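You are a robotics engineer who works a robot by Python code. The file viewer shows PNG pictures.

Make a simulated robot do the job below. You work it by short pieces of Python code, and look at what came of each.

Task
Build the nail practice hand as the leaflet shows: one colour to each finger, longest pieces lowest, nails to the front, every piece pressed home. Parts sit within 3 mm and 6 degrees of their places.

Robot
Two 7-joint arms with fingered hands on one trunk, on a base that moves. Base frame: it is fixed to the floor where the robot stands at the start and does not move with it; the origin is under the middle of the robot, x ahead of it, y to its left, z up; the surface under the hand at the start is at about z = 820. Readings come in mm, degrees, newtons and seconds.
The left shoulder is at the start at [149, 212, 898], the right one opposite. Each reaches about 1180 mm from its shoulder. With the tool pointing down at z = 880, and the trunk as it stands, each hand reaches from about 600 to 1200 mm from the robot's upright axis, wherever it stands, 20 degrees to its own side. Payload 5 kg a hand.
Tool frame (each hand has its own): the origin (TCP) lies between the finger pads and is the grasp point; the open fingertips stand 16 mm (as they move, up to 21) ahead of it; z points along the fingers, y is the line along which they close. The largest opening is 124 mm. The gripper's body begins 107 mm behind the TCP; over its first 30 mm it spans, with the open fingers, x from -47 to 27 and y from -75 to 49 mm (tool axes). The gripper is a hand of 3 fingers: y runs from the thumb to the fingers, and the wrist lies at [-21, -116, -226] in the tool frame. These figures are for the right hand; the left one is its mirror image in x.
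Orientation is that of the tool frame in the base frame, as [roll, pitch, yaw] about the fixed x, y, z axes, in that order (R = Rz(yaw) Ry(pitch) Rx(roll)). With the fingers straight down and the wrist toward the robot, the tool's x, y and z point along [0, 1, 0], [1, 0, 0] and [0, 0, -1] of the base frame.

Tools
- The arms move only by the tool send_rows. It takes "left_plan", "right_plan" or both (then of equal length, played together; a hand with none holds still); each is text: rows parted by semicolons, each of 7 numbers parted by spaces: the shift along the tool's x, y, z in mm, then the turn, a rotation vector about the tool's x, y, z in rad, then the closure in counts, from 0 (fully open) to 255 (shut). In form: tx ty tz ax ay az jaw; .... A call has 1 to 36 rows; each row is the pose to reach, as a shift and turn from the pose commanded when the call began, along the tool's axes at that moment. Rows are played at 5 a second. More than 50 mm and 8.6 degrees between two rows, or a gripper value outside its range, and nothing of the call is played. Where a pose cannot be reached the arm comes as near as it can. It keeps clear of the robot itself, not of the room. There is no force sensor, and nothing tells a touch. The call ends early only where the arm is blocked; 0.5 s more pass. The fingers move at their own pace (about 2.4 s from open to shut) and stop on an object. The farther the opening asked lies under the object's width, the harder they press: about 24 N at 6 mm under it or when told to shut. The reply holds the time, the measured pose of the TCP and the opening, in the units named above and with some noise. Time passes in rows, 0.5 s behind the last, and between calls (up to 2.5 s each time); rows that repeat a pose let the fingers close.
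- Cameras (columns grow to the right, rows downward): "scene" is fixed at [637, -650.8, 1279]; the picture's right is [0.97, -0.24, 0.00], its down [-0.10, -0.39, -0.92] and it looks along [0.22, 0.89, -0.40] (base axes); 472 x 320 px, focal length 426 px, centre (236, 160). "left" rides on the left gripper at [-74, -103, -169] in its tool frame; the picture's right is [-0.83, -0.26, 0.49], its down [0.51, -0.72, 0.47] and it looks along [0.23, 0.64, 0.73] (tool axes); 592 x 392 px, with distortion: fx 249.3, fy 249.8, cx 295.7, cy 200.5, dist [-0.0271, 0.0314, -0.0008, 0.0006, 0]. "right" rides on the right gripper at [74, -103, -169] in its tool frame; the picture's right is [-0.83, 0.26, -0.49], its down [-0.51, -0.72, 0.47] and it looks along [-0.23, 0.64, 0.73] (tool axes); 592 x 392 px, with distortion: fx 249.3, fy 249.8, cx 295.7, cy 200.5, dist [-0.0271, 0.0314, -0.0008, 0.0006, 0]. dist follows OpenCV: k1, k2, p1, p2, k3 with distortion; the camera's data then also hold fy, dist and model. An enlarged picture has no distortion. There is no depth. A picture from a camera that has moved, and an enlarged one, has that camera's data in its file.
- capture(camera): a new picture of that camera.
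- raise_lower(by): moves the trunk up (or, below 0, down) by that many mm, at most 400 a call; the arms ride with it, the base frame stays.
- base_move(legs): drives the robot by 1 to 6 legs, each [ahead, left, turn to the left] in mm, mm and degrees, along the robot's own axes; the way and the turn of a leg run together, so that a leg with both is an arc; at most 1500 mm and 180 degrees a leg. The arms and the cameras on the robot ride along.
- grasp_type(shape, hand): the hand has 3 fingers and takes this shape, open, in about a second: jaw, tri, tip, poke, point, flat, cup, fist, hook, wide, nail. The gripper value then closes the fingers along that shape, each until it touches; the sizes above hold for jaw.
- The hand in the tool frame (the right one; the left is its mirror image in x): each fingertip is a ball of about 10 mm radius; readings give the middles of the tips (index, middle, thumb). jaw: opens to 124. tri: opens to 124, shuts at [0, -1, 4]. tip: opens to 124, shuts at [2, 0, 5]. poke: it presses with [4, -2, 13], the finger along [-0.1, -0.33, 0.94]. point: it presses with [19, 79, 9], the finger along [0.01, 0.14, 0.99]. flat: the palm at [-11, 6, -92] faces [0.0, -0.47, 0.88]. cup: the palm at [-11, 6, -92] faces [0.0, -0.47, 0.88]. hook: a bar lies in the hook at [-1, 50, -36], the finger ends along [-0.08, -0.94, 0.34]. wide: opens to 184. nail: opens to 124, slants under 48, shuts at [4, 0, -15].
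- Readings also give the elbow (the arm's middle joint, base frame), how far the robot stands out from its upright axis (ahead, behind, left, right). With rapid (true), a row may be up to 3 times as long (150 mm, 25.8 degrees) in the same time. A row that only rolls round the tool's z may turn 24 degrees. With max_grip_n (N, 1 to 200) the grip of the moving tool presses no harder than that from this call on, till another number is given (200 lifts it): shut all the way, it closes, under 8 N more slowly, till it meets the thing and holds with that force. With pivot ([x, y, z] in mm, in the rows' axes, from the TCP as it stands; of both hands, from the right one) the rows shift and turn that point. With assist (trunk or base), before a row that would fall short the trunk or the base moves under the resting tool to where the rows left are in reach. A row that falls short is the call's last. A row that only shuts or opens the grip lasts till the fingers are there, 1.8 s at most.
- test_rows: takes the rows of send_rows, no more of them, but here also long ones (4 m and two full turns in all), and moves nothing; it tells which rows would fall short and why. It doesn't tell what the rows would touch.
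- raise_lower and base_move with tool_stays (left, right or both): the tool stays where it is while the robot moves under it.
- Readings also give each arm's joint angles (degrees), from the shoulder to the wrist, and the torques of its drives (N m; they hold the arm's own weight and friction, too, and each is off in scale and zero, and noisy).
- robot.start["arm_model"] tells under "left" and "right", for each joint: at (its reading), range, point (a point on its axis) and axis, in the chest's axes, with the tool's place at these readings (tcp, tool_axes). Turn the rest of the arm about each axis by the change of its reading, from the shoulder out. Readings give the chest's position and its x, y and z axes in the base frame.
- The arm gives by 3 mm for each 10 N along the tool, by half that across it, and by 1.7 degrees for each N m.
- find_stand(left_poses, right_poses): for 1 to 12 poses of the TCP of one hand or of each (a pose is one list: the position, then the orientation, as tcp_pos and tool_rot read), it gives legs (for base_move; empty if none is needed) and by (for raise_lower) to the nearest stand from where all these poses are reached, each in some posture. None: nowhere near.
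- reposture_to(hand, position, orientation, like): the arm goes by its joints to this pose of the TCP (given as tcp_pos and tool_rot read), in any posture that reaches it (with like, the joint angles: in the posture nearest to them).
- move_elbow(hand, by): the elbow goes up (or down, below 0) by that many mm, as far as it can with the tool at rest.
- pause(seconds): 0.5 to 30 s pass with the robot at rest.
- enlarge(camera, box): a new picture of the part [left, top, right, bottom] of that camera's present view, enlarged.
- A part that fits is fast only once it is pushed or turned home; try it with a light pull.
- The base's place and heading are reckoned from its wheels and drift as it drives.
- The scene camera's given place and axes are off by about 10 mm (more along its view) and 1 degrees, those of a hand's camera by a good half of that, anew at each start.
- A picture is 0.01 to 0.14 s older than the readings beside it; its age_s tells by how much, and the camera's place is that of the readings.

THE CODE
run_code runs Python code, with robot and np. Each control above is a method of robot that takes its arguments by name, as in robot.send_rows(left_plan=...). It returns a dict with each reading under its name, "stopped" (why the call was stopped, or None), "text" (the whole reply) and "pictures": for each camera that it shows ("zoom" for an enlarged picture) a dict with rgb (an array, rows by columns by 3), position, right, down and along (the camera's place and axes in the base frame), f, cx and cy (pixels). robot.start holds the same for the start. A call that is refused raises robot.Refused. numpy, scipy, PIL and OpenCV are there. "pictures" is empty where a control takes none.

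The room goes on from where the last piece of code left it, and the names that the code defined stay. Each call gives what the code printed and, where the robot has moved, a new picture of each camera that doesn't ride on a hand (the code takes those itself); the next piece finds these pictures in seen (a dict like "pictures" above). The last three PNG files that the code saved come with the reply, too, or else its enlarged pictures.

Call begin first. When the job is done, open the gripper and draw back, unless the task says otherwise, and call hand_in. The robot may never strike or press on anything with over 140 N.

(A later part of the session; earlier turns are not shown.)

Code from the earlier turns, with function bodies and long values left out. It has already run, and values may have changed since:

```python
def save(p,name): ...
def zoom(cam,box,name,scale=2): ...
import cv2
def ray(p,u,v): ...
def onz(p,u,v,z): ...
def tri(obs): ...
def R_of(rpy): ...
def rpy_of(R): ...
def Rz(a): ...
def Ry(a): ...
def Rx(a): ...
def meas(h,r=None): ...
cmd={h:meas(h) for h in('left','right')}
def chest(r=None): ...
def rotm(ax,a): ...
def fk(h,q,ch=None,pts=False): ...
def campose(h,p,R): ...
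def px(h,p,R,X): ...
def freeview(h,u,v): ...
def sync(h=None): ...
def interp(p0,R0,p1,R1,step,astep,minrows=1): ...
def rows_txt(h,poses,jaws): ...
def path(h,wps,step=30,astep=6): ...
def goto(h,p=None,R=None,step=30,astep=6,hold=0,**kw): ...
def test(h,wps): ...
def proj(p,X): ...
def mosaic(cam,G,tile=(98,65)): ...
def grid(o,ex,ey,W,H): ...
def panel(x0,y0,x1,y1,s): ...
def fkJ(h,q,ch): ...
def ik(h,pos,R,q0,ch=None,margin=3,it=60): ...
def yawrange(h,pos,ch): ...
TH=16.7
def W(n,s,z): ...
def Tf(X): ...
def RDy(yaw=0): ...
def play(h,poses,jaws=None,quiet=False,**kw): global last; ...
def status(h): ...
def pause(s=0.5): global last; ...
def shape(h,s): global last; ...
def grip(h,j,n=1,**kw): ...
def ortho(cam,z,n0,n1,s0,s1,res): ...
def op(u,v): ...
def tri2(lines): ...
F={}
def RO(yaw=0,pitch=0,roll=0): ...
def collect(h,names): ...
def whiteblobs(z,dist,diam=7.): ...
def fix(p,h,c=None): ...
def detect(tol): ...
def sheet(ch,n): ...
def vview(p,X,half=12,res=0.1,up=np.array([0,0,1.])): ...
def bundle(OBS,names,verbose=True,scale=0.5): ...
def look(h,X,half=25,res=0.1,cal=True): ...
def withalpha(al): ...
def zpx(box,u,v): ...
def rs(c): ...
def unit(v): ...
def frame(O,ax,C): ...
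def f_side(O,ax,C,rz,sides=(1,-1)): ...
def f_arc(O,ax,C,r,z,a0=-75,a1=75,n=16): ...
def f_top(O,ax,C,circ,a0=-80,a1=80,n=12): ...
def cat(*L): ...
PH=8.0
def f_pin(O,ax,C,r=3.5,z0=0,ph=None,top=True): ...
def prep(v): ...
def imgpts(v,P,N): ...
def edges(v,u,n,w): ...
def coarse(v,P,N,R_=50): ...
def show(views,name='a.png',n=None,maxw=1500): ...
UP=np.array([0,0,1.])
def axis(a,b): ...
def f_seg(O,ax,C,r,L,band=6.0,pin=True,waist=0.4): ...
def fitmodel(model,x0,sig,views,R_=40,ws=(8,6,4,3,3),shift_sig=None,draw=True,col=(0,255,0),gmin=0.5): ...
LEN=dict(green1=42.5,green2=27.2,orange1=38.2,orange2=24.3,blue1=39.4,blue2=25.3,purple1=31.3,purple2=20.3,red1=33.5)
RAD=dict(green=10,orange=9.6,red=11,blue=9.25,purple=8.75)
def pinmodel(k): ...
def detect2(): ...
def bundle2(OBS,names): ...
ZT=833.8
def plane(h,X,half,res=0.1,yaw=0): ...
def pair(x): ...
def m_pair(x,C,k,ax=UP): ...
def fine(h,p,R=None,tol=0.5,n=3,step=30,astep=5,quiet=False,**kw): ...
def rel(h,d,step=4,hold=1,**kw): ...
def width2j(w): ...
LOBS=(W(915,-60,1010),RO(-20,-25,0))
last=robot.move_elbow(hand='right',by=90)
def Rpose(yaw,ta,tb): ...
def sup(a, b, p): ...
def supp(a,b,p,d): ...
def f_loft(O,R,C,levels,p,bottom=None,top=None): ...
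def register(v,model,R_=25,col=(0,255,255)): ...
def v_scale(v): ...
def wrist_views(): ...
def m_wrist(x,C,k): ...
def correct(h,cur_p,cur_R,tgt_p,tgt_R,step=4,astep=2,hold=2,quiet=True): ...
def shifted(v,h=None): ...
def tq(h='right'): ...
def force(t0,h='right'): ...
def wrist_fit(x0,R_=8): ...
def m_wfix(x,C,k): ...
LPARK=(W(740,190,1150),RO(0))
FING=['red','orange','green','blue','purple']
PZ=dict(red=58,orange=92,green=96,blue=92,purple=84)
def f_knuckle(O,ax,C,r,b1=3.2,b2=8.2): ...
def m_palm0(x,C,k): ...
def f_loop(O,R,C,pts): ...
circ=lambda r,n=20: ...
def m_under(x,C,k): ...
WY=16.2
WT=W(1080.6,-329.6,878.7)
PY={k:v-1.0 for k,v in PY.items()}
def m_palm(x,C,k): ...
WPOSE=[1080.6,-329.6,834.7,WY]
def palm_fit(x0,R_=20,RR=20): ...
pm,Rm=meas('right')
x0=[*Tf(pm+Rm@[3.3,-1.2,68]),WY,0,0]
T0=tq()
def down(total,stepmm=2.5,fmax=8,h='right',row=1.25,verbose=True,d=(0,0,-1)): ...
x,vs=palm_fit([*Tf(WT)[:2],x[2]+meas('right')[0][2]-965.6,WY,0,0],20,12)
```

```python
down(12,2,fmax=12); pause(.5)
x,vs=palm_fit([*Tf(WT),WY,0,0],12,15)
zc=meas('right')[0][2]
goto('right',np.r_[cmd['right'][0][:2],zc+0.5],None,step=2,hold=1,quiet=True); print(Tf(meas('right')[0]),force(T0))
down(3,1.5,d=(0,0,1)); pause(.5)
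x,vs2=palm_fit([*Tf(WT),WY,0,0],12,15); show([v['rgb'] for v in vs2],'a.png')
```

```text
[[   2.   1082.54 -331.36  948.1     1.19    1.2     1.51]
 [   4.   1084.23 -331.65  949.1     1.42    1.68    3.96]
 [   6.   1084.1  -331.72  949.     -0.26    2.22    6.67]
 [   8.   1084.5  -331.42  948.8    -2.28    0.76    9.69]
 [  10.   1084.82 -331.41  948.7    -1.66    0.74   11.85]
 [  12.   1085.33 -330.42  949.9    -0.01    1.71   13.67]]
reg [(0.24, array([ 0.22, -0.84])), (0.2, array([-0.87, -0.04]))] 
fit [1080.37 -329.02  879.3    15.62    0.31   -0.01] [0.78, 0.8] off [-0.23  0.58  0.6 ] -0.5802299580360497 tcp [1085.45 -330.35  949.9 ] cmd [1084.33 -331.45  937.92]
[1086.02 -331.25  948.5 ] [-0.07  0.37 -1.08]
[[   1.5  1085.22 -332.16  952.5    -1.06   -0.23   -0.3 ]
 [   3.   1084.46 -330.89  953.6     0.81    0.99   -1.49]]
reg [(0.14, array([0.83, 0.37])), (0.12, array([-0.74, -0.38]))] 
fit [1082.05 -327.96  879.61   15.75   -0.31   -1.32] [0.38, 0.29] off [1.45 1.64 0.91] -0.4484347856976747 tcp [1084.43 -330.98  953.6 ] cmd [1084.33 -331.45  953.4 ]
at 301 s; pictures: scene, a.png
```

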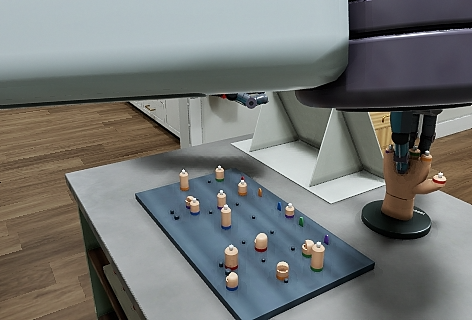

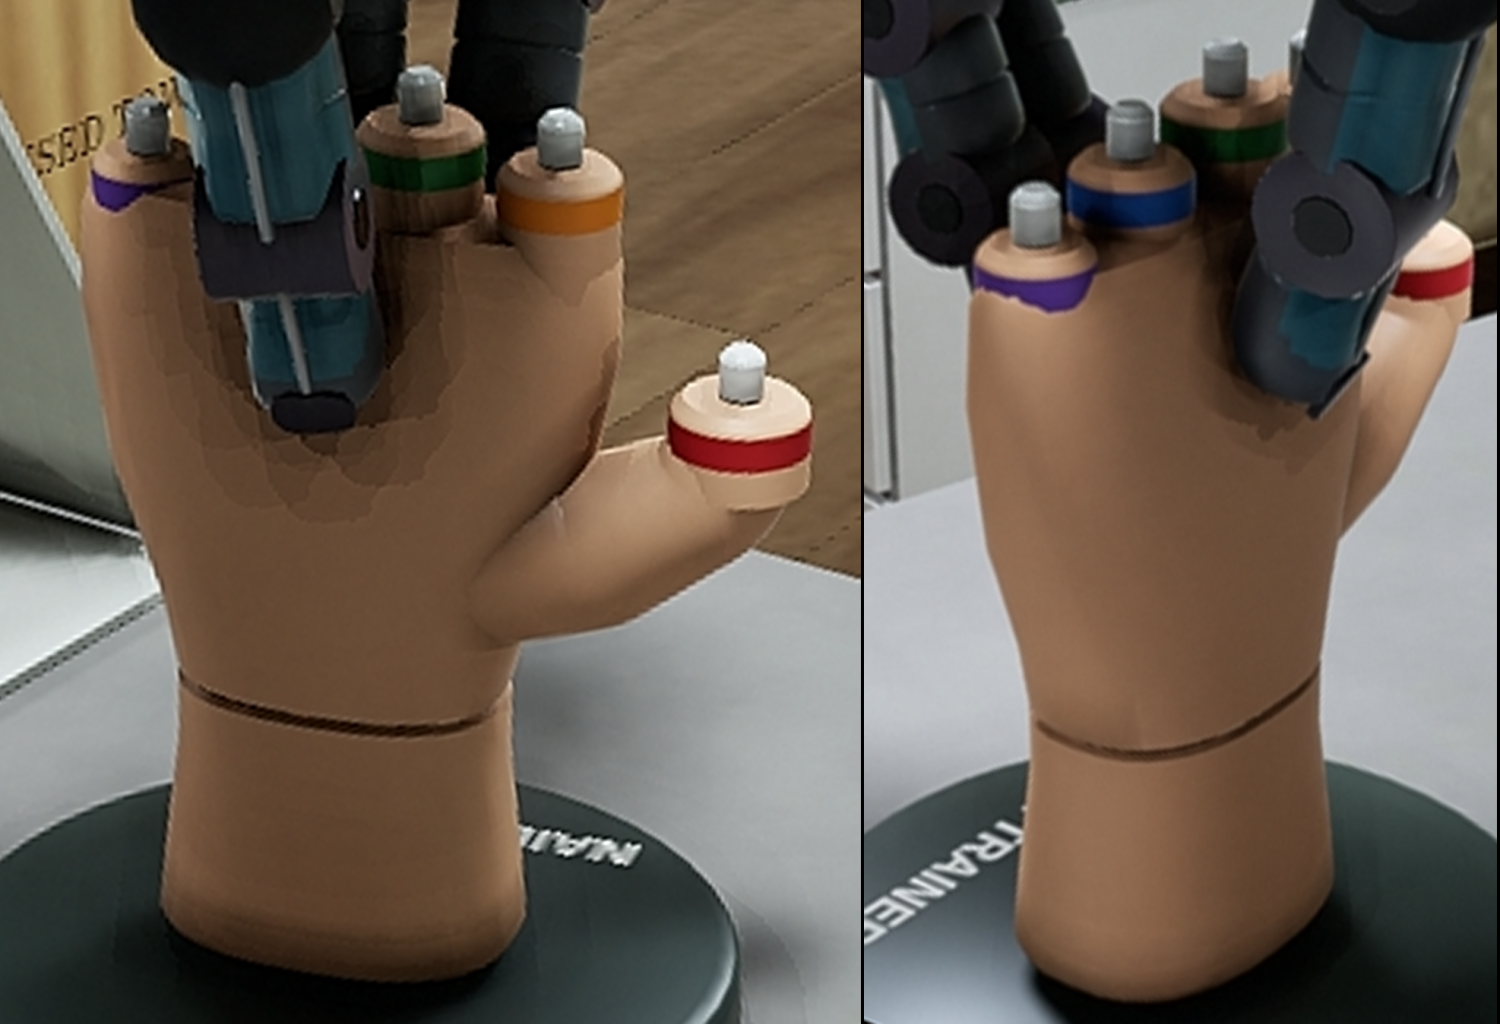

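```python
vn=[look(h,W(1080.6,-329.6,845),(75,45),0.2) for h in('scene','left')]
a_=np.hstack([vs[0]['rgb'][::2,::2],vs2[0]['rgb'][::2,::2]]); b_=np.hstack([vs[1]['rgb'][::2,::2],vs2[1]['rgb'][::2,::2]])
show([a_,b_],'a.png'); show(vn,'b.png')
```

```text
at 301 s; pictures: a.png, b.png
```

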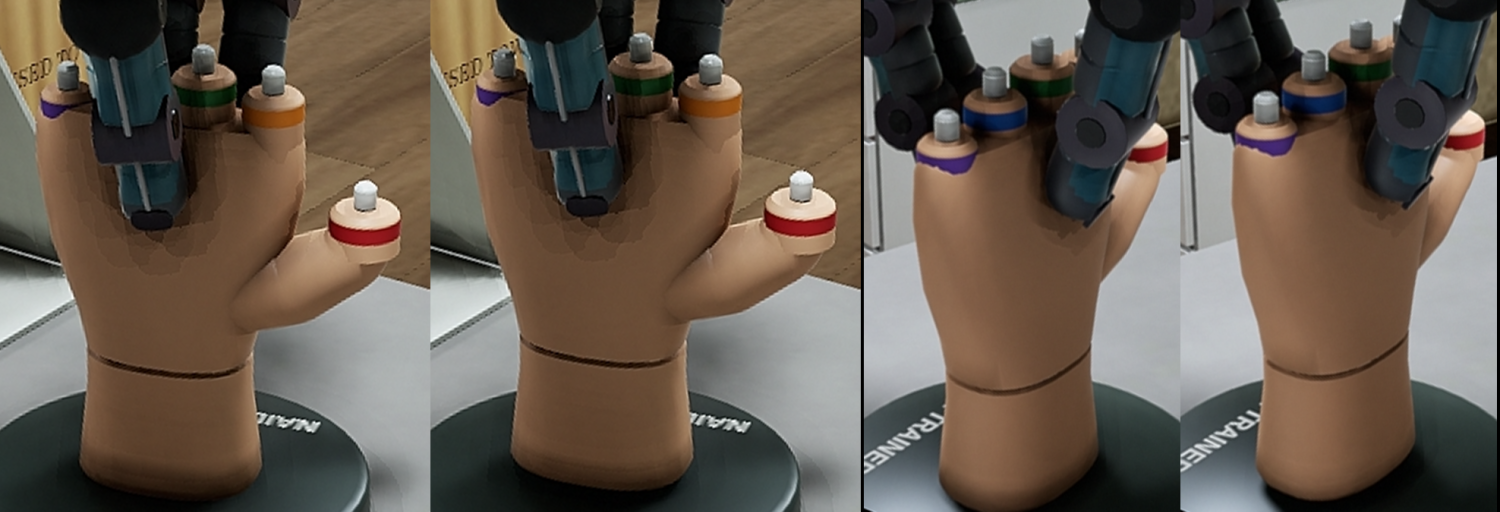

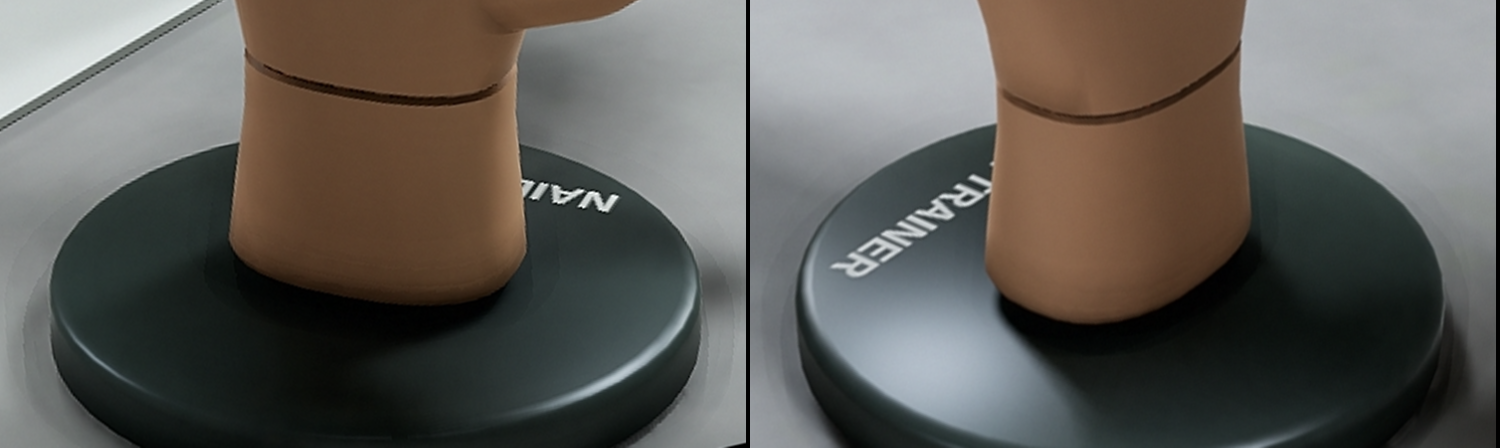

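```python
log=down(18,1,fmax=15,row=1); pause(.5)
x,vs=palm_fit([*Tf(WT),WY,0,0],12,15)
goto('right',np.r_[cmd['right'][0][:2],947.5],None,step=1.5,hold=2,quiet=True); print(Tf(meas('right')[0]),force(T0))
grip('right',width2j(56),2); print(last['right_grip_width'],last['right_fingertips'])
vn=[look(h,W(1080.6,-329.6,845),(75,45),0.2) for h in('scene','left')]; show(vn,'b.png')
```

```text
[[   1.   1084.43 -332.03  952.6    -2.1     0.23    0.14]
 [   2.   1085.84 -332.55  950.9    -0.62    0.09   -0.26]
 [   3.   1085.66 -331.04  949.5     0.19    0.56   -1.54]
 [   4.   1085.63 -331.13  950.      2.46    1.75   -0.23]
 [   5.   1085.57 -331.01  949.8    -0.77    0.78    2.76]
 [   6.   1085.62 -330.82  949.7    -2.57    0.76    4.42]
 [   7.   1084.31 -331.36  949.8    -0.38    1.35    5.19]
 [   8.   1084.22 -331.34  949.7     0.84    1.93    4.24]
 [   9.   1084.45 -331.61  949.7    -1.63    0.64    5.78]
 [  10.   1084.2  -331.75  949.5    -0.27    2.35    7.44]
 [  11.   1084.23 -331.65  949.5    -0.52    1.96    7.17]
 [  12.   1084.   -331.37  949.3    -0.01    1.43   10.34]
 [  13.   1084.28 -331.46  949.3    -3.5     0.31   12.91]
 [  14.   1085.31 -330.83  949.3    -0.25    1.05   13.13]
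 [  15.   1084.99 -330.84  949.2    -1.84    0.32   15.17]]
reg [(0.28, array([ 0.55, -0.74])), (0.25, array([-0.31, -1.09]))] 
fit [1080.22 -329.03  879.58   15.77    0.37   -0.01] [0.71, 0.79] off [-0.38  0.57  0.88] -0.43026952636698645 tcp [1085.02 -330.74  949.2 ] cmd [1084.33 -331.45  938.4 ]
[1085.34 -331.78  950.2 ] [-1.76  1.06  2.99]
56.3 [[11.9, 37.9, 5.5], [-12.7, 37.9, 4.5], [-0.4, -39.1, 3.0]]
at 313 s; pictures: scene, b.png
```

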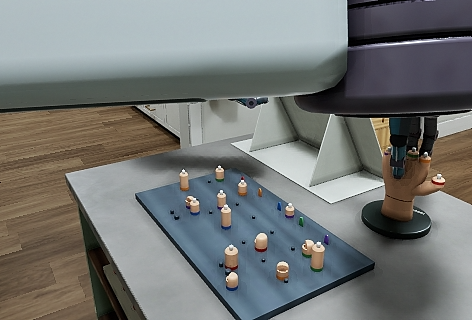

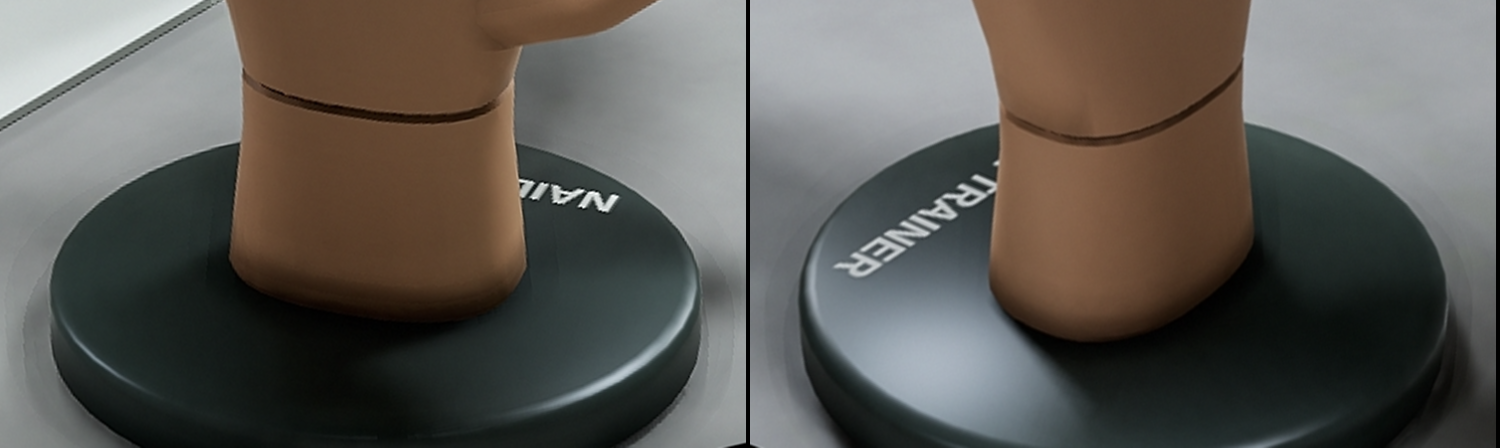

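```python
rel('right',(0,0,70),step=7,quiet=True); goto('right',W(1020,-380,1080),RO(0),step=20); pause(.5)
def m_all(x,C,k):
    O=W(*x[:3]);R=Rpose(x[3],x[5],x[6]);ax=R[:,2]
    return cat(*[f_knuckle(O+R@[0,PY[c],PZ[c]+x[4]],ax,C,RAD[c]+.23,2.6,8.0) for c in FING])
def m_disc(x,C,k):
    O=W(*x[:3]); return cat(f_top(O,UP,C,[(x[3],-3),(x[3]-.6,-1.2),(x[3]-2.2,0)],-88,88,30),f_side(O,UP,C,[(x[3],z) for z in(-4,-6,-8,-10)]))
vs=[look(h,WT+W(5,-15,85),(62,40),0.1) for h in('scene','left','right')]
xa,q,sh=fitmodel(m_all,[*Tf(WT),WY,0,0,0],[3,3,3,2,.001,.3,.3],vs,shift_sig=0.6); print(xa,q,sh)
show(vs,'a.png',2)
```

```text
right t 317.2 T [1018.76 -381.44 1080.7 ] rpyT [ 0.  -0.3  0.3] err [-1.24 -1.44  0.7 ] [ 0.  -0.3  0.3] w 56.3 q [135.1, 42.5, -107.0, 91.0, -107.4, 61.1, -124.2]
[1081.2  -328.8   879.35   15.98    0.      0.02   -0.04] [0.91, 0.75, 0.81] [[ 0.38 -0.15]
 [ 0.22 -0.22]
 [-0.42  0.45]]
at 318 s; pictures: scene, a.png
```

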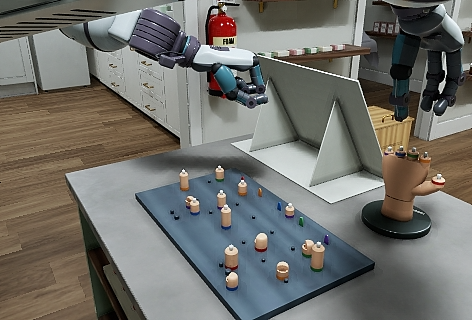

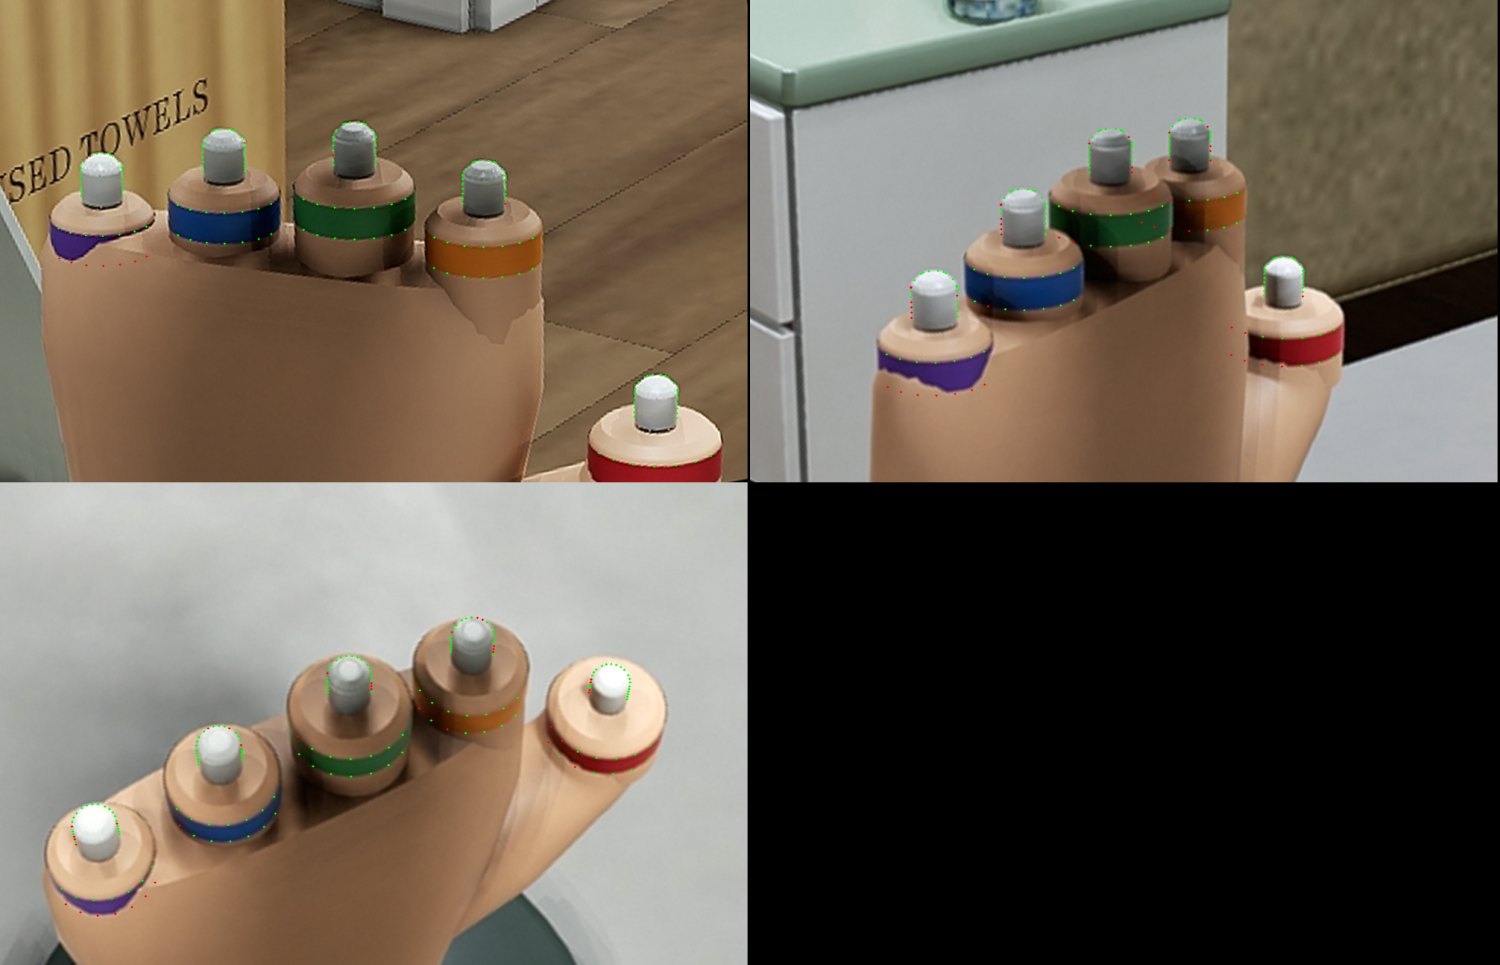

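```python
PO=W(*xa[:3]); PYAW=xa[3]; RP=Rz(TH+PYAW)
KN={c:PO+RP@[0,PY[c],PZ[c]] for c in FING}
TOP=dict(KN); STACK={c:[] for c in FING}
for c in FING: print(c,Tf(KN[c]))
def f_bottom(O,ax,C,r,a0=110,a1=250,n=12): return f_top(O,ax,C,[(r,2.5),(r-.35,1.0),(r-1.1,0)],a0,a1,n)
def m_seg(k,pin=True):
    r=RAD[k[:-1]];L=LEN[k]
    def m(x,C,j):
        O=W(*x[:3]);ax=axis(x[3],x[4]); return cat(f_seg(O,ax,C,r,L,pin=pin),f_bottom(O,ax,C,r))
    return m
def tips(h='right'):
    t=np.array(last[h+'_fingertips']); return t[0],t[2]
def setw(w,n=2,**kw): grip('right',width2j(w),n,**kw)
GH={}
def pick(k,X,gh,yaw=0,wopen=38,force_n=14):
    "X: foot of the part; gh: height of the ball centres over it"
    R=RO(yaw); t=X+[0,0,gh]-R@[1.1,-0.3,4.2]
    if Tf(X)[1]>-280 and np.linalg.norm(meas('left')[0]-LPARK[0])>20: goto('left',*LPARK,step=35,quiet=True)
    p0=meas('right')[0]; zs=max(p0[2],1000)
    play('right',path('right',[(np.r_[p0[:2],zs],None),(np.r_[(p0[:2]+t[:2])/2,zs],R),(t+[0,0,90],R)],step=30,astep=6),quiet=True)
    if last['right_shape']!='tip': shape('right','tip')
    setw(wopen,1)
    goto('right',t+[0,0,40],R,step=15,quiet=True)
    fine('right',t+[0,0,8],R,step=8,n=1,quiet=True)
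    fine('right',t,R,step=4,n=3,tol=0.8); GH[k]=gh
    return t
def close(force_n=14):
    grip('right',255,3,max_grip_n=force_n); print('closed',last['right_grip_width'],last['right_fingertips'])
def foot(k): return np.r_[F[k][:2],ZT]
k='red1'; pick(k,foot(k),23); print(last['right_grip_width'],last['right_fingertips'])
vs=[look(h,foot(k)+[0,0,25],(45,40),0.15) for h in('scene','right')]; show(vs,'a.png')
```

```text
red [1099.11 -391.33  937.35]
orange [1090.84 -362.45  971.35]
green [1084.64 -340.82  975.35]
blue [1078.29 -318.66  971.35]
purple [1072.22 -297.46  964.25]
right at [ 717.81 -301.59  860.6 ] miss [ 0.31  0.55 -0.4 ] rot [-0.3  0.1  0.2] w 38.0 n 0
38.0 [[1.0, 28.6, 4.9], [-13.4, -4.3, -57.1], [0.9, -29.5, 3.5]]
at 329 s; pictures: scene, a.png
```

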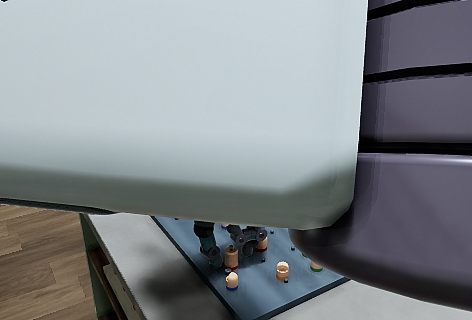

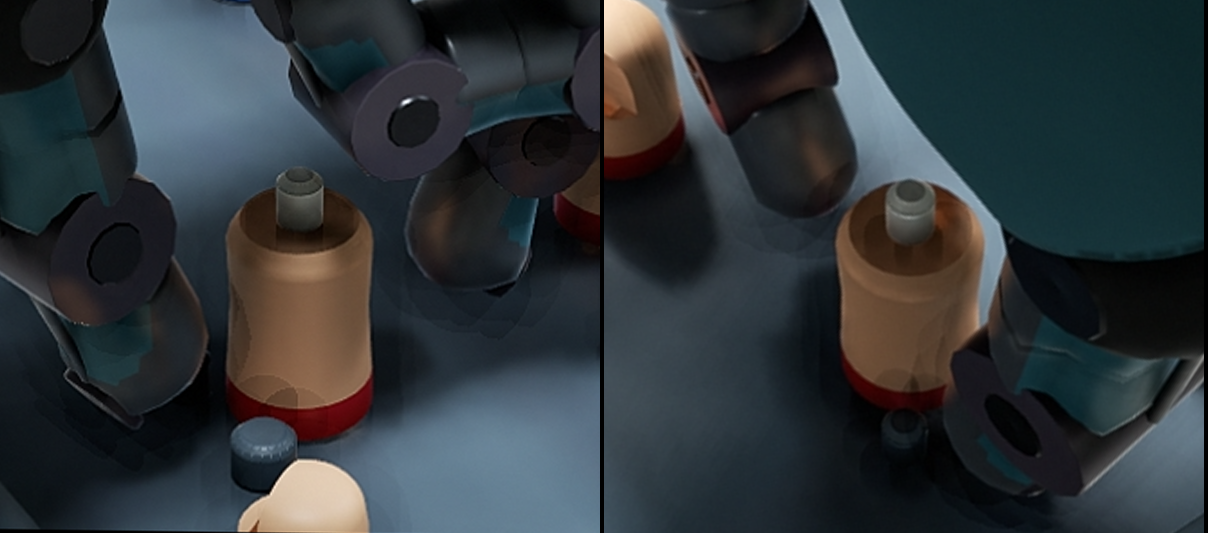

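```python
close(14)
v1=look('scene',foot(k)+[0,0,25],(45,40),0.15)
rel('right',(0,0,15),step=4,quiet=True); rel('right',(0,0,130),step=20,quiet=True)
goto('right',W(900,-380,1060),RO(0),step=25); pause(.5); print(last['right_grip_width'],last['right_fingertips'])
pm,Rm=meas('right')
vs=[look(h,pm+[0,0,25],(70,75),0.2) for h in('scene','left')]
for v in vs:
    im=v.setdefault('ov',v['rgb'].copy())
    for t in last['right_fingertips']+[[0,0,0]]: cv2.circle(im,tuple(int(a) for a in proj(v,pm+Rm@t)),3,(255,255,0),-1)
show([v1]+vs,'a.png')
```

```text
closed 19.4 [[2.7, 15.8, 4.5], [-12.7, -4.1, -66.5], [0.5, -20.4, 2.8]]
right t 336.6 T [ 901.54 -383.44 1060.  ] rpyT [-0.1  0.   0.1] err [ 1.54 -3.44  0.  ] [-0.1 -0.   0.1] w 19.1 q [140.5, 51.7, -110.1, 111.6, -112.2, 65.2, -113.0]
19.1 [[2.7, 15.8, 4.5], [-13.2, -3.0, -71.4], [1.1, -19.7, 3.6]]
at 337 s; pictures: scene, a.png
```

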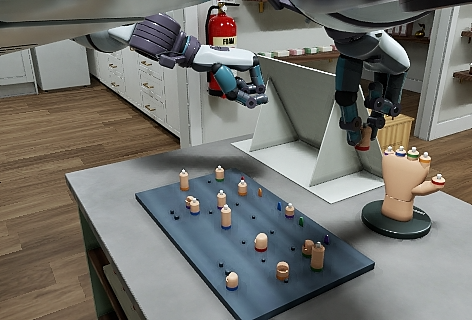

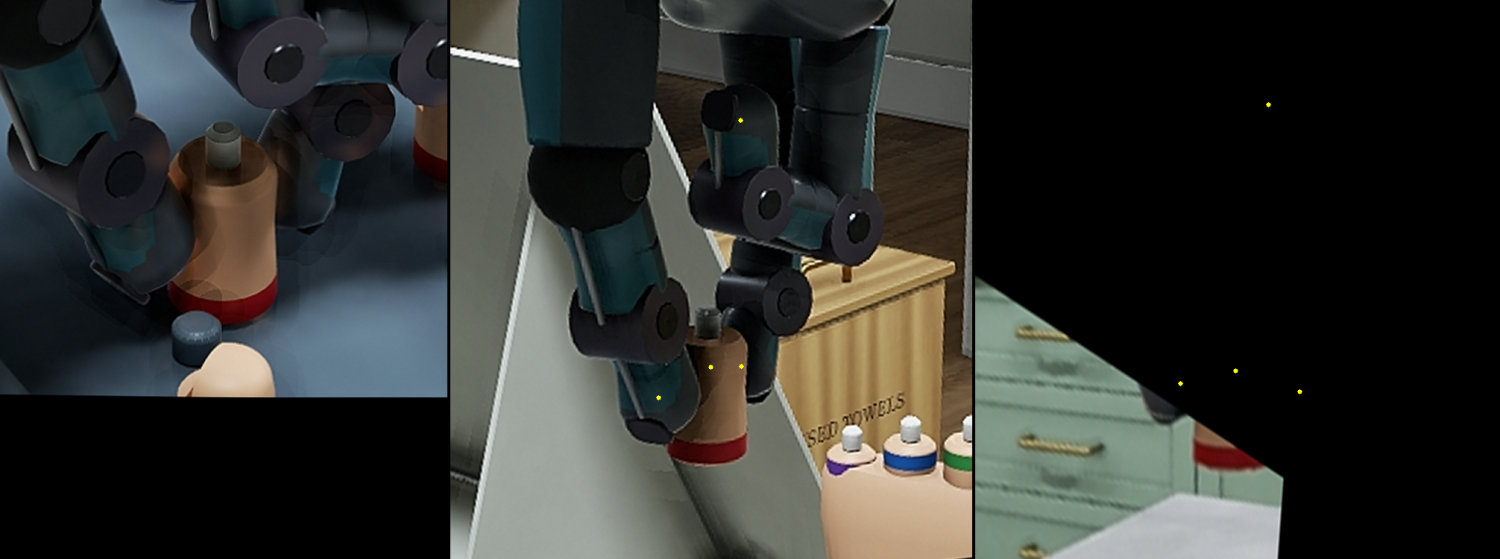

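```python
def m_finger(c,C,pin=True):
    if STACK[c]:
        kk,O,ax=STACK[c][-1]
        if kk[0]=='t' : return cat(f_arc(O,ax,C,RAD[c],6))
        return f_seg(O,ax,C,RAD[c],LEN[kk],pin=pin)
    return f_knuckle(KN[c],UP,C,RAD[c]+.23,2.6,8.0)
def m_target(c,h):
    i=FING.index(c); near=[FING[j] for j in (i-1,i+1) if 0<=j<5] if h=='scene' else [FING[j] for j in (i+1,i+2) if j<5]
    return lambda C: cat(m_finger(c,C),m_finger(c,C),*[m_finger(d,C) for d in near])
SH={'scene':np.zeros(2),'left':np.zeros(2)}
def rviews(c,zc,half=(36,42),RR=20,res=0.1):
    vs=[];qs=[]
    for h in('scene','left'):
        v=look(h,np.r_[TOP[c][:2],zc],half,res); v['cx']+=SH[h][0]/res; v['cy']+=SH[h][1]/res
        q,s=register(v,m_target(c,h),RR); SH[h]=SH[h]+s*10*res; vs.append(v); qs.append(q)
    return vs,qs
def seg_fit(k,c,x0,R_=25,RR=15,model=None,sig=(3,3,3,3,3)):
    vs,qs=rviews(c,(TOP[c][2]+x0[2])/2+3,RR=RR)
    x,q,sh=fitmodel(model or m_seg(k),x0,sig,vs,R_=R_)
    print('off',x[:3]-Tf(TOP[c]),'rest',x[3:],'q',qs,q,'sh',SH['scene'],SH['left'],'tcp',Tf(meas('right')[0])); return x,vs,q,qs
def held_guess(k):
    pm,Rm=meas('right'); a,b=tips(); return Tf(pm+Rm@((a+b)/2+[0,0,GH[k]]))
def carry(k,c,yaw=0,above=22):
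    R=RO(yaw); a,b=tips(); t=TOP[c]+[0,0,above]-R@((a+b)/2+[0,0,GH[k]])
    zs=max(max(TOP[d][2] for d in FING)+GH[k]+40,t[2]+20); p0=meas('right')[0]
    play('right',path('right',[(np.r_[p0[:2],max(p0[2],980)],None),(np.r_[(t-W(90,0,0))[:2],zs],R),(np.r_[t[:2],zs],R)],step=25,astep=5),quiet=True)
    if np.linalg.norm(meas('left')[0]-LOBS[0])>20: goto('left',*LOBS,step=30,astep=5,quiet=True)
    goto('right',t,R,step=8,hold=2,quiet=True); pause(.5)
c='red'; carry(k,c)
x,vs,q,qs=seg_fit(k,c,[*held_guess(k),0,0],R_=40,RR=25); show(vs)
```

```text
off [ 2.25 -2.55 23.5 ] rest [ 0.67 -0.5 ] q [0.94, 0.79] [0.32, 0.28] sh [ 0.51 -0.09] [ 0.29 -0.13] tcp [1101.14 -394.98  985.3 ]
at 342 s; pictures: scene, a.png
```

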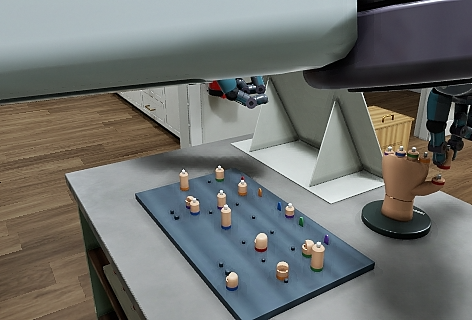

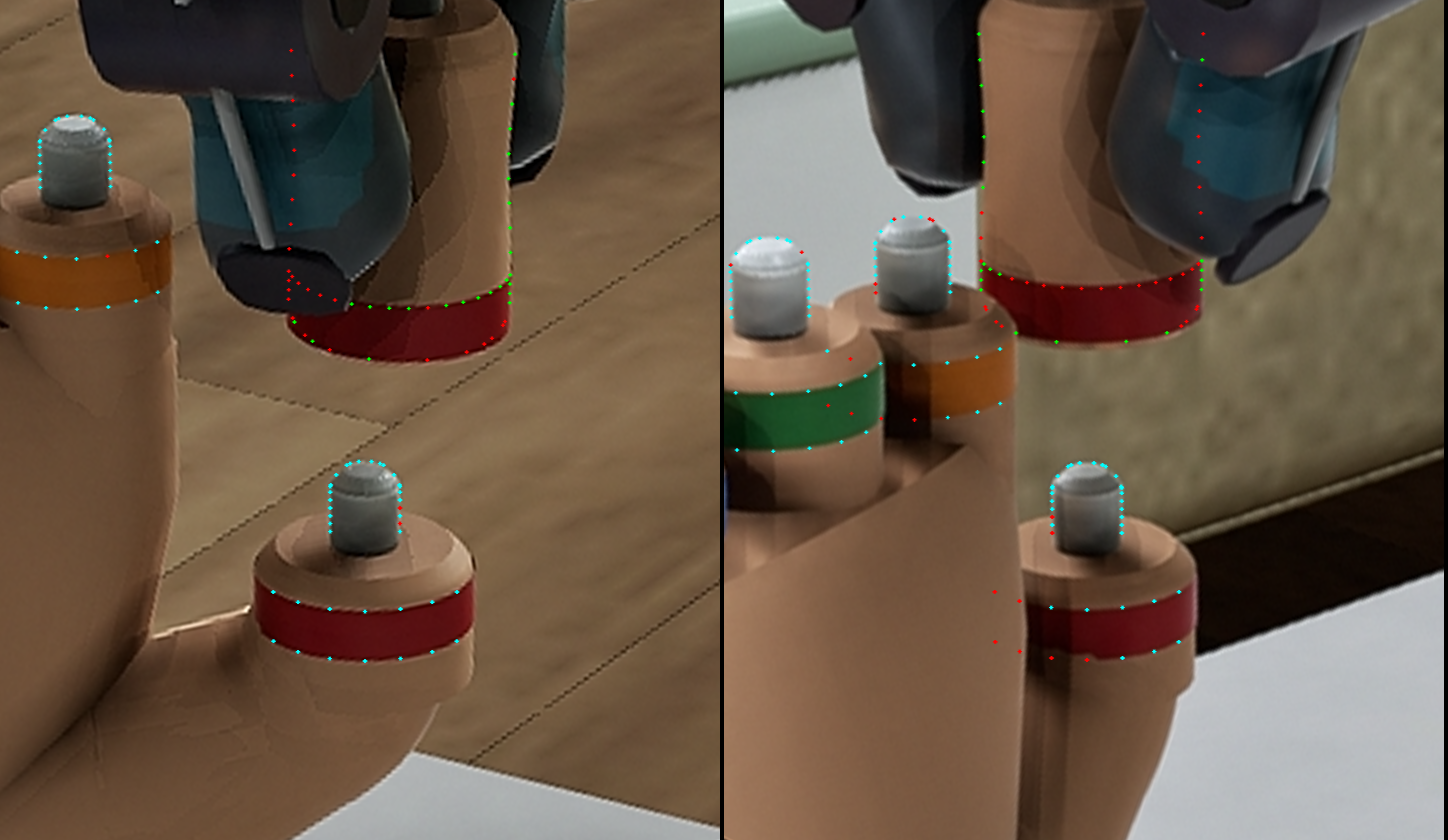

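```python
def f_bottom(O,ax,C,r,a0=110,a1=250,n=12): return f_top(O,ax,C,[(r,1.6),(r-.25,.6),(r-.9,-0.1)],a0,a1,n)
def seg_fit(k,c,x0,R_=25,RR=12,model=None,sig=(3,3,3,2,2)):
    lo=TOP[c][2]-(22 if STACK[c] else 14); hi=x0[2]+LEN.get(k,20)+12
    vs,qs=rviews(c,(lo+hi)/2,(34,(hi-lo)/2),RR=RR)
    x,q,sh=fitmodel(model or m_seg(k),x0,sig,vs,R_=R_)
    print('off',x[:3]-Tf(TOP[c]),'rest',x[3:],'q',qs,q,'sh',SH['scene'],SH['left'],'tcp',Tf(meas('right')[0])); return x,vs,q,qs
def servo(k,c,x,zoff=11.5,tol=0.45,n=7,model=None,sig=(3,3,3,2,2)):
    global T0
    for it in range(n):
        tgt=TOP[c]+[0,0,zoff]; tilt=np.hypot(x[3],x[4])>1.2 and it<2
        if it and abs(x[2]-tgt[2])<1.3: tgt[2]=x[2]
        tcp0=meas('right')[0]
        correct('right',W(*x[:3]),Rpose(0,x[3],x[4]) if tilt else np.eye(3),tgt,Rpose(0,0,0) if tilt else np.eye(3),step=3); pause(.5)
        x,vs,q,qs=seg_fit(k,c,[*Tf(tgt),*((0,0) if tilt else x[3:5]),*x[5:]],model=model,sig=sig)
        if min(q)<0.25 or min(qs)<0.3: print('POOR FIT'); return x,vs,False
        if np.linalg.norm(x[:2]-Tf(TOP[c])[:2])<tol and np.hypot(x[3],x[4])<2.2: T0=tq(); return x,vs,True
    T0=tq(); return x,vs,np.linalg.norm(x[:2]-Tf(TOP[c])[:2])<0.8
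x,vs,ok=servo(k,c,x); print(ok); show(vs)
```

```text
off [-0.94  0.57 11.53] rest [ 1.88 -0.39] q [0.53, 0.56] [0.45, 0.45] sh [ 0.57 -0.02] [ 0.15 -0.02] tcp [1098.09 -391.25  974.3 ]
off [ 0.1   1.14 11.55] rest [ 0.16 -0.42] q [0.46, 0.55] [0.41, 0.49] sh [ 0.29 -0.  ] [0.12 0.02] tcp [1099.83 -390.31  975.6 ]
off [ 0.86 -0.59 11.41] rest [-0.08 -0.39] q [0.65, 0.54] [0.44, 0.36] sh [ 0.42 -0.02] [ 0.26 -0.03] tcp [1099.5  -392.09  973.4 ]
off [-0.98  0.83 11.62] rest [ 0.05 -0.75] q [0.47, 0.59] [0.44, 0.42] sh [ 0.6 -0. ] [ 0.21 -0.01] tcp [1098.04 -391.76  974.5 ]
off [ 0.69 -1.01 11.25] rest [-0.5  -0.81] q [0.61, 0.58] [0.42, 0.51] sh [ 0.44 -0.03] [ 0.33 -0.04] tcp [1099.21 -393.78  974.2 ]
off [ 0.12  0.81 11.31] rest [-0.16 -0.97] q [0.46, 0.59] [0.45, 0.45] sh [ 0.29 -0.  ] [ 0.21 -0.06] tcp [1099.61 -391.39  974.6 ]
off [-0.68 -0.28 11.15] rest [ 0.18 -0.34] q [0.5, 0.57] [0.41, 0.51] sh [ 0.6  -0.02] [ 0.33 -0.06] tcp [1098.91 -392.33  974.6 ]
True
at 351 s; pictures: scene, a.png
```

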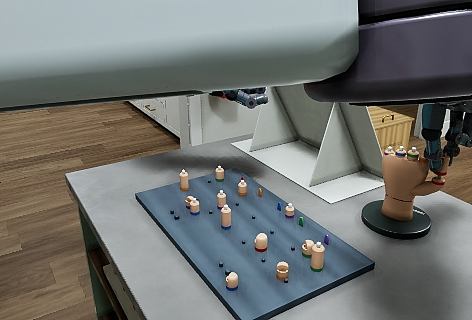

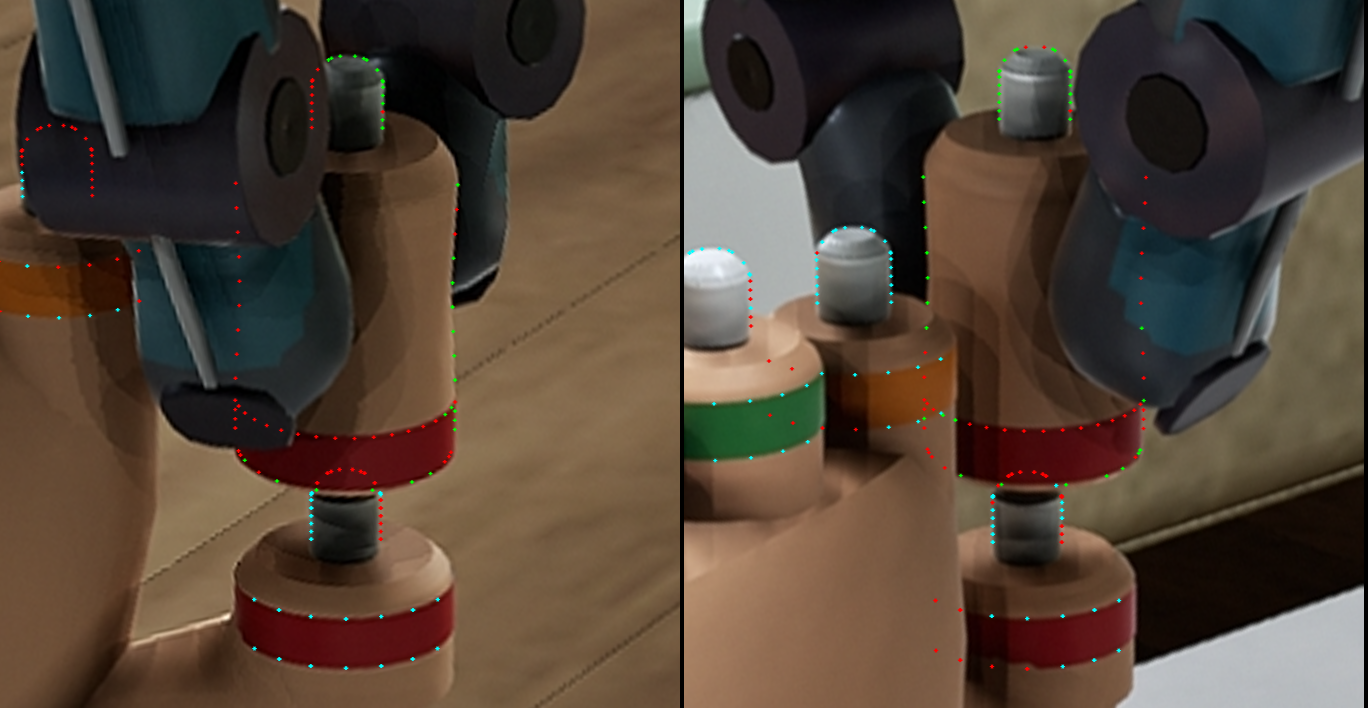

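```python
def f_pin(O,ax,C,r=3.38,z0=0,ph=None,top=True):
    ph=ph or PH
    if r==3.5: r=3.38
    L=[f_side(O,ax,C,[(r,z0+z) for z in np.linspace(1.2,ph-2.5,6)])]
    if top: L.append(f_top(O,ax,C,[(r,z0+ph-2.0),(r-.4,z0+ph-1.0),(r-1.3,z0+ph)]))
    return cat(*L)
def servo(k,c,x,zoff=11.5,tol=0.5,n=7,model=None,sig=(3,3,3,2,2)):
    global T0
    for it in range(n):
        tgt=TOP[c]+[0,0,zoff]; tilt=np.hypot(x[3],x[4])>1.5 and it<2; cur=W(*x[:3])
        if abs(x[2]-tgt[2])<1.3: tgt[2]=x[2]
        e=tgt-cur; m=np.linalg.norm(e[:2]); e[:2]*=max(0.55,1-0.7/max(m,1e-6))
        correct('right',cur,Rpose(0,x[3],x[4]) if tilt else np.eye(3),cur+e,Rpose(0,0,0) if tilt else np.eye(3),step=3); pause(.5)
        x,vs,q,qs=seg_fit(k,c,[*Tf(tgt),*((0,0) if tilt else x[3:5]),*x[5:]],model=model,sig=sig)
        if min(q)<0.25 or min(qs)<0.3: print('POOR FIT'); return x,vs,False
        if np.linalg.norm(x[:2]-Tf(TOP[c])[:2])<tol and np.hypot(x[3],x[4])<2.2: T0=tq(); return x,vs,True
    T0=tq(); return x,vs,np.linalg.norm(x[:2]-Tf(TOP[c])[:2])<0.8
x,vs,ok=servo(k,c,x)
z0=meas('right')[0][2]
rel('right',(0,0,-(x[2]-TOP[c][2]-3.5)),step=1.5,quiet=True); pause(.5); print(force(T0))
x,vs,q,qs=seg_fit(k,c,[*x[:2],x[2]+meas('right')[0][2]-z0,*x[3:5]]); show(vs)
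```

```text
off [-0.53 -0.41 11.2 ] rest [-0.08  0.06] q [0.57, 0.64] [0.49, 0.47] sh [ 0.44 -0.02] [ 0.34 -0.05] tcp [1098.91 -392.33  974.6 ]
off [ 0.25 -0.89 11.16] rest [0.   0.05] q [0.65, 0.64] [0.46, 0.5] sh [ 0.44 -0.01] [ 0.3  -0.07] tcp [1098.98 -392.46  974.1 ]
off [ 0.35 -0.86 11.23] rest [-0.15  0.01] q [0.61, 0.65] [0.51, 0.5] sh [ 0.45 -0.01] [ 0.32 -0.06] tcp [1098.98 -392.46  974.2 ]
off [-0.14  0.53 11.06] rest [ 0.62 -0.43] q [0.58, 0.63] [0.38, 0.53] sh [ 0.45 -0.01] [ 0.31 -0.05] tcp [1099.49 -391.78  973.7 ]
off [-0.2   0.48 11.11] rest [ 0.7  -0.34] q [0.57, 0.65] [0.46, 0.54] sh [ 0.44 -0.01] [ 0.33 -0.06] tcp [1099.49 -391.78  973.7 ]
off [ 0.62  0.   11.13] rest [ 0.81 -0.29] q [0.65, 0.6] [0.42, 0.53] sh [ 0.39 -0.01] [ 0.35 -0.07] tcp [1100.85 -391.77  973.1 ]
off [ 0.67 -0.01 11.03] rest [ 0.68 -0.27] q [0.59, 0.6] [0.4, 0.53] sh [ 0.43 -0.02] [ 0.33 -0.06] tcp [1100.85 -391.77  973.1 ]
[-0.24 -0.17  0.02]
off [ 0.16 -0.19  4.62] rest [ 0.51 -0.65] q [0.37, 0.47] [0.5, 0.5] sh [ 0.3  -0.03] [ 0.37 -0.12] tcp [1099.23 -390.55  967.2 ]
at 362 s; pictures: scene, a.png
```

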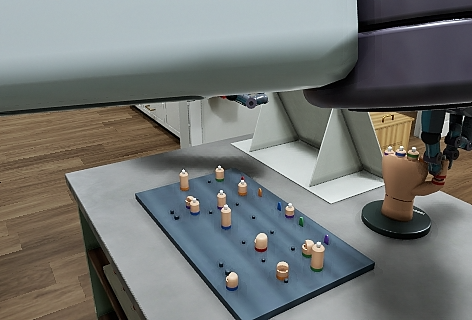

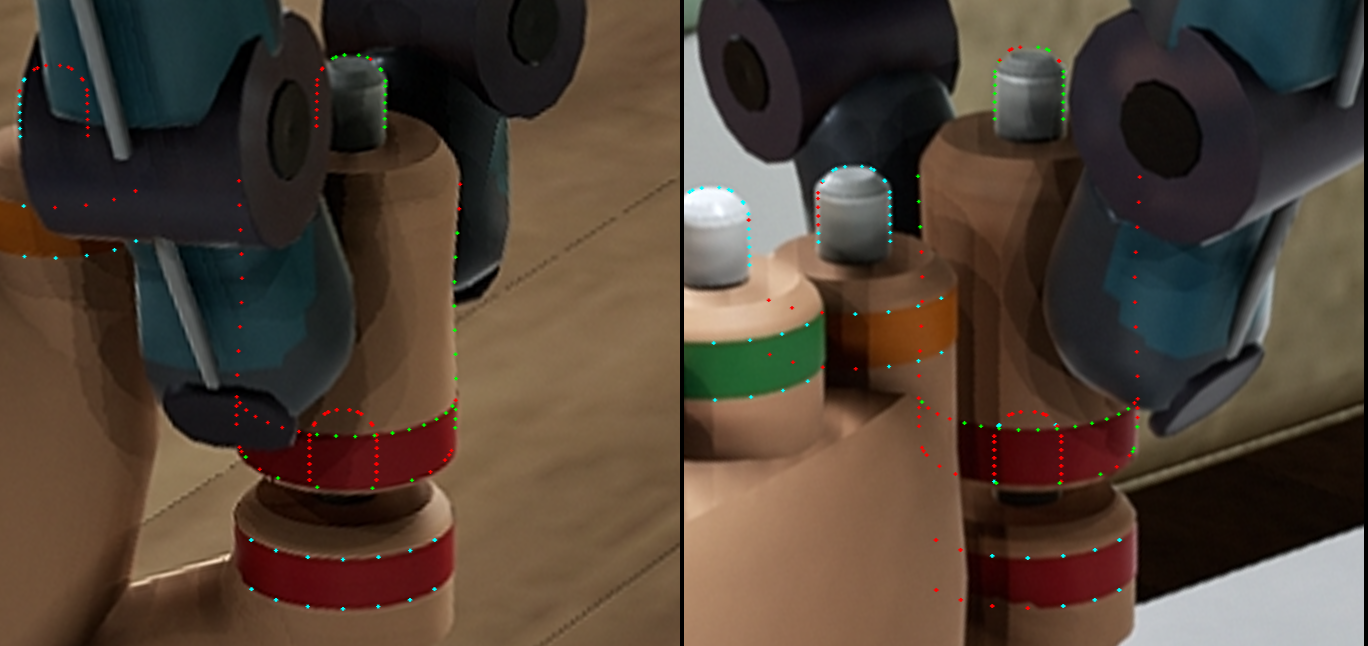

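```python
log=down(12,1,fmax=6.5,row=1); pause(.5); print(last['right_fingertips'])
x,vs,q,qs=seg_fit(k,c,[*Tf(TOP[c]),0,0],R_=12,RR=15); show(vs)
vn=[look(h,W(1080.6,-329.6,880),(75,65),0.2) for h in('scene','left')]; show(vn,'b.png')
```

```text
[[   1.   1100.06 -391.63  965.4    -2.65   -0.79    0.7 ]
 [   2.   1099.91 -390.75  965.1    -2.19   -0.73    0.34]
 [   3.   1100.6  -390.86  964.6     1.06   -0.83   -0.84]
 [   4.   1100.51 -390.83  964.1     1.18   -0.93    0.13]
 [   5.   1100.14 -391.34  964.3    -0.56   -0.74    2.57]
 [   6.   1097.93 -391.41  964.1     1.77    0.05    1.7 ]
 [   7.   1097.82 -391.79  964.     -0.78   -1.65    5.59]
 [   8.   1099.95 -393.37  962.9     0.86   -0.97    6.03]
 [   9.   1100.14 -393.43  962.8    -1.75   -2.34    8.1 ]]
[[2.7, 15.8, 4.5], [-13.2, -3.0, -71.4], [0.6, -19.4, 2.9]]
off [0.51 0.36 0.28] rest [ 0.72 -0.25] q [0.41, 0.45] [0.45, 0.4] sh [1.52 0.3 ] [ 0.73 -0.02] tcp [1100.17 -393.34  962.8 ]
at 367 s; pictures: scene, a.png, b.png
```

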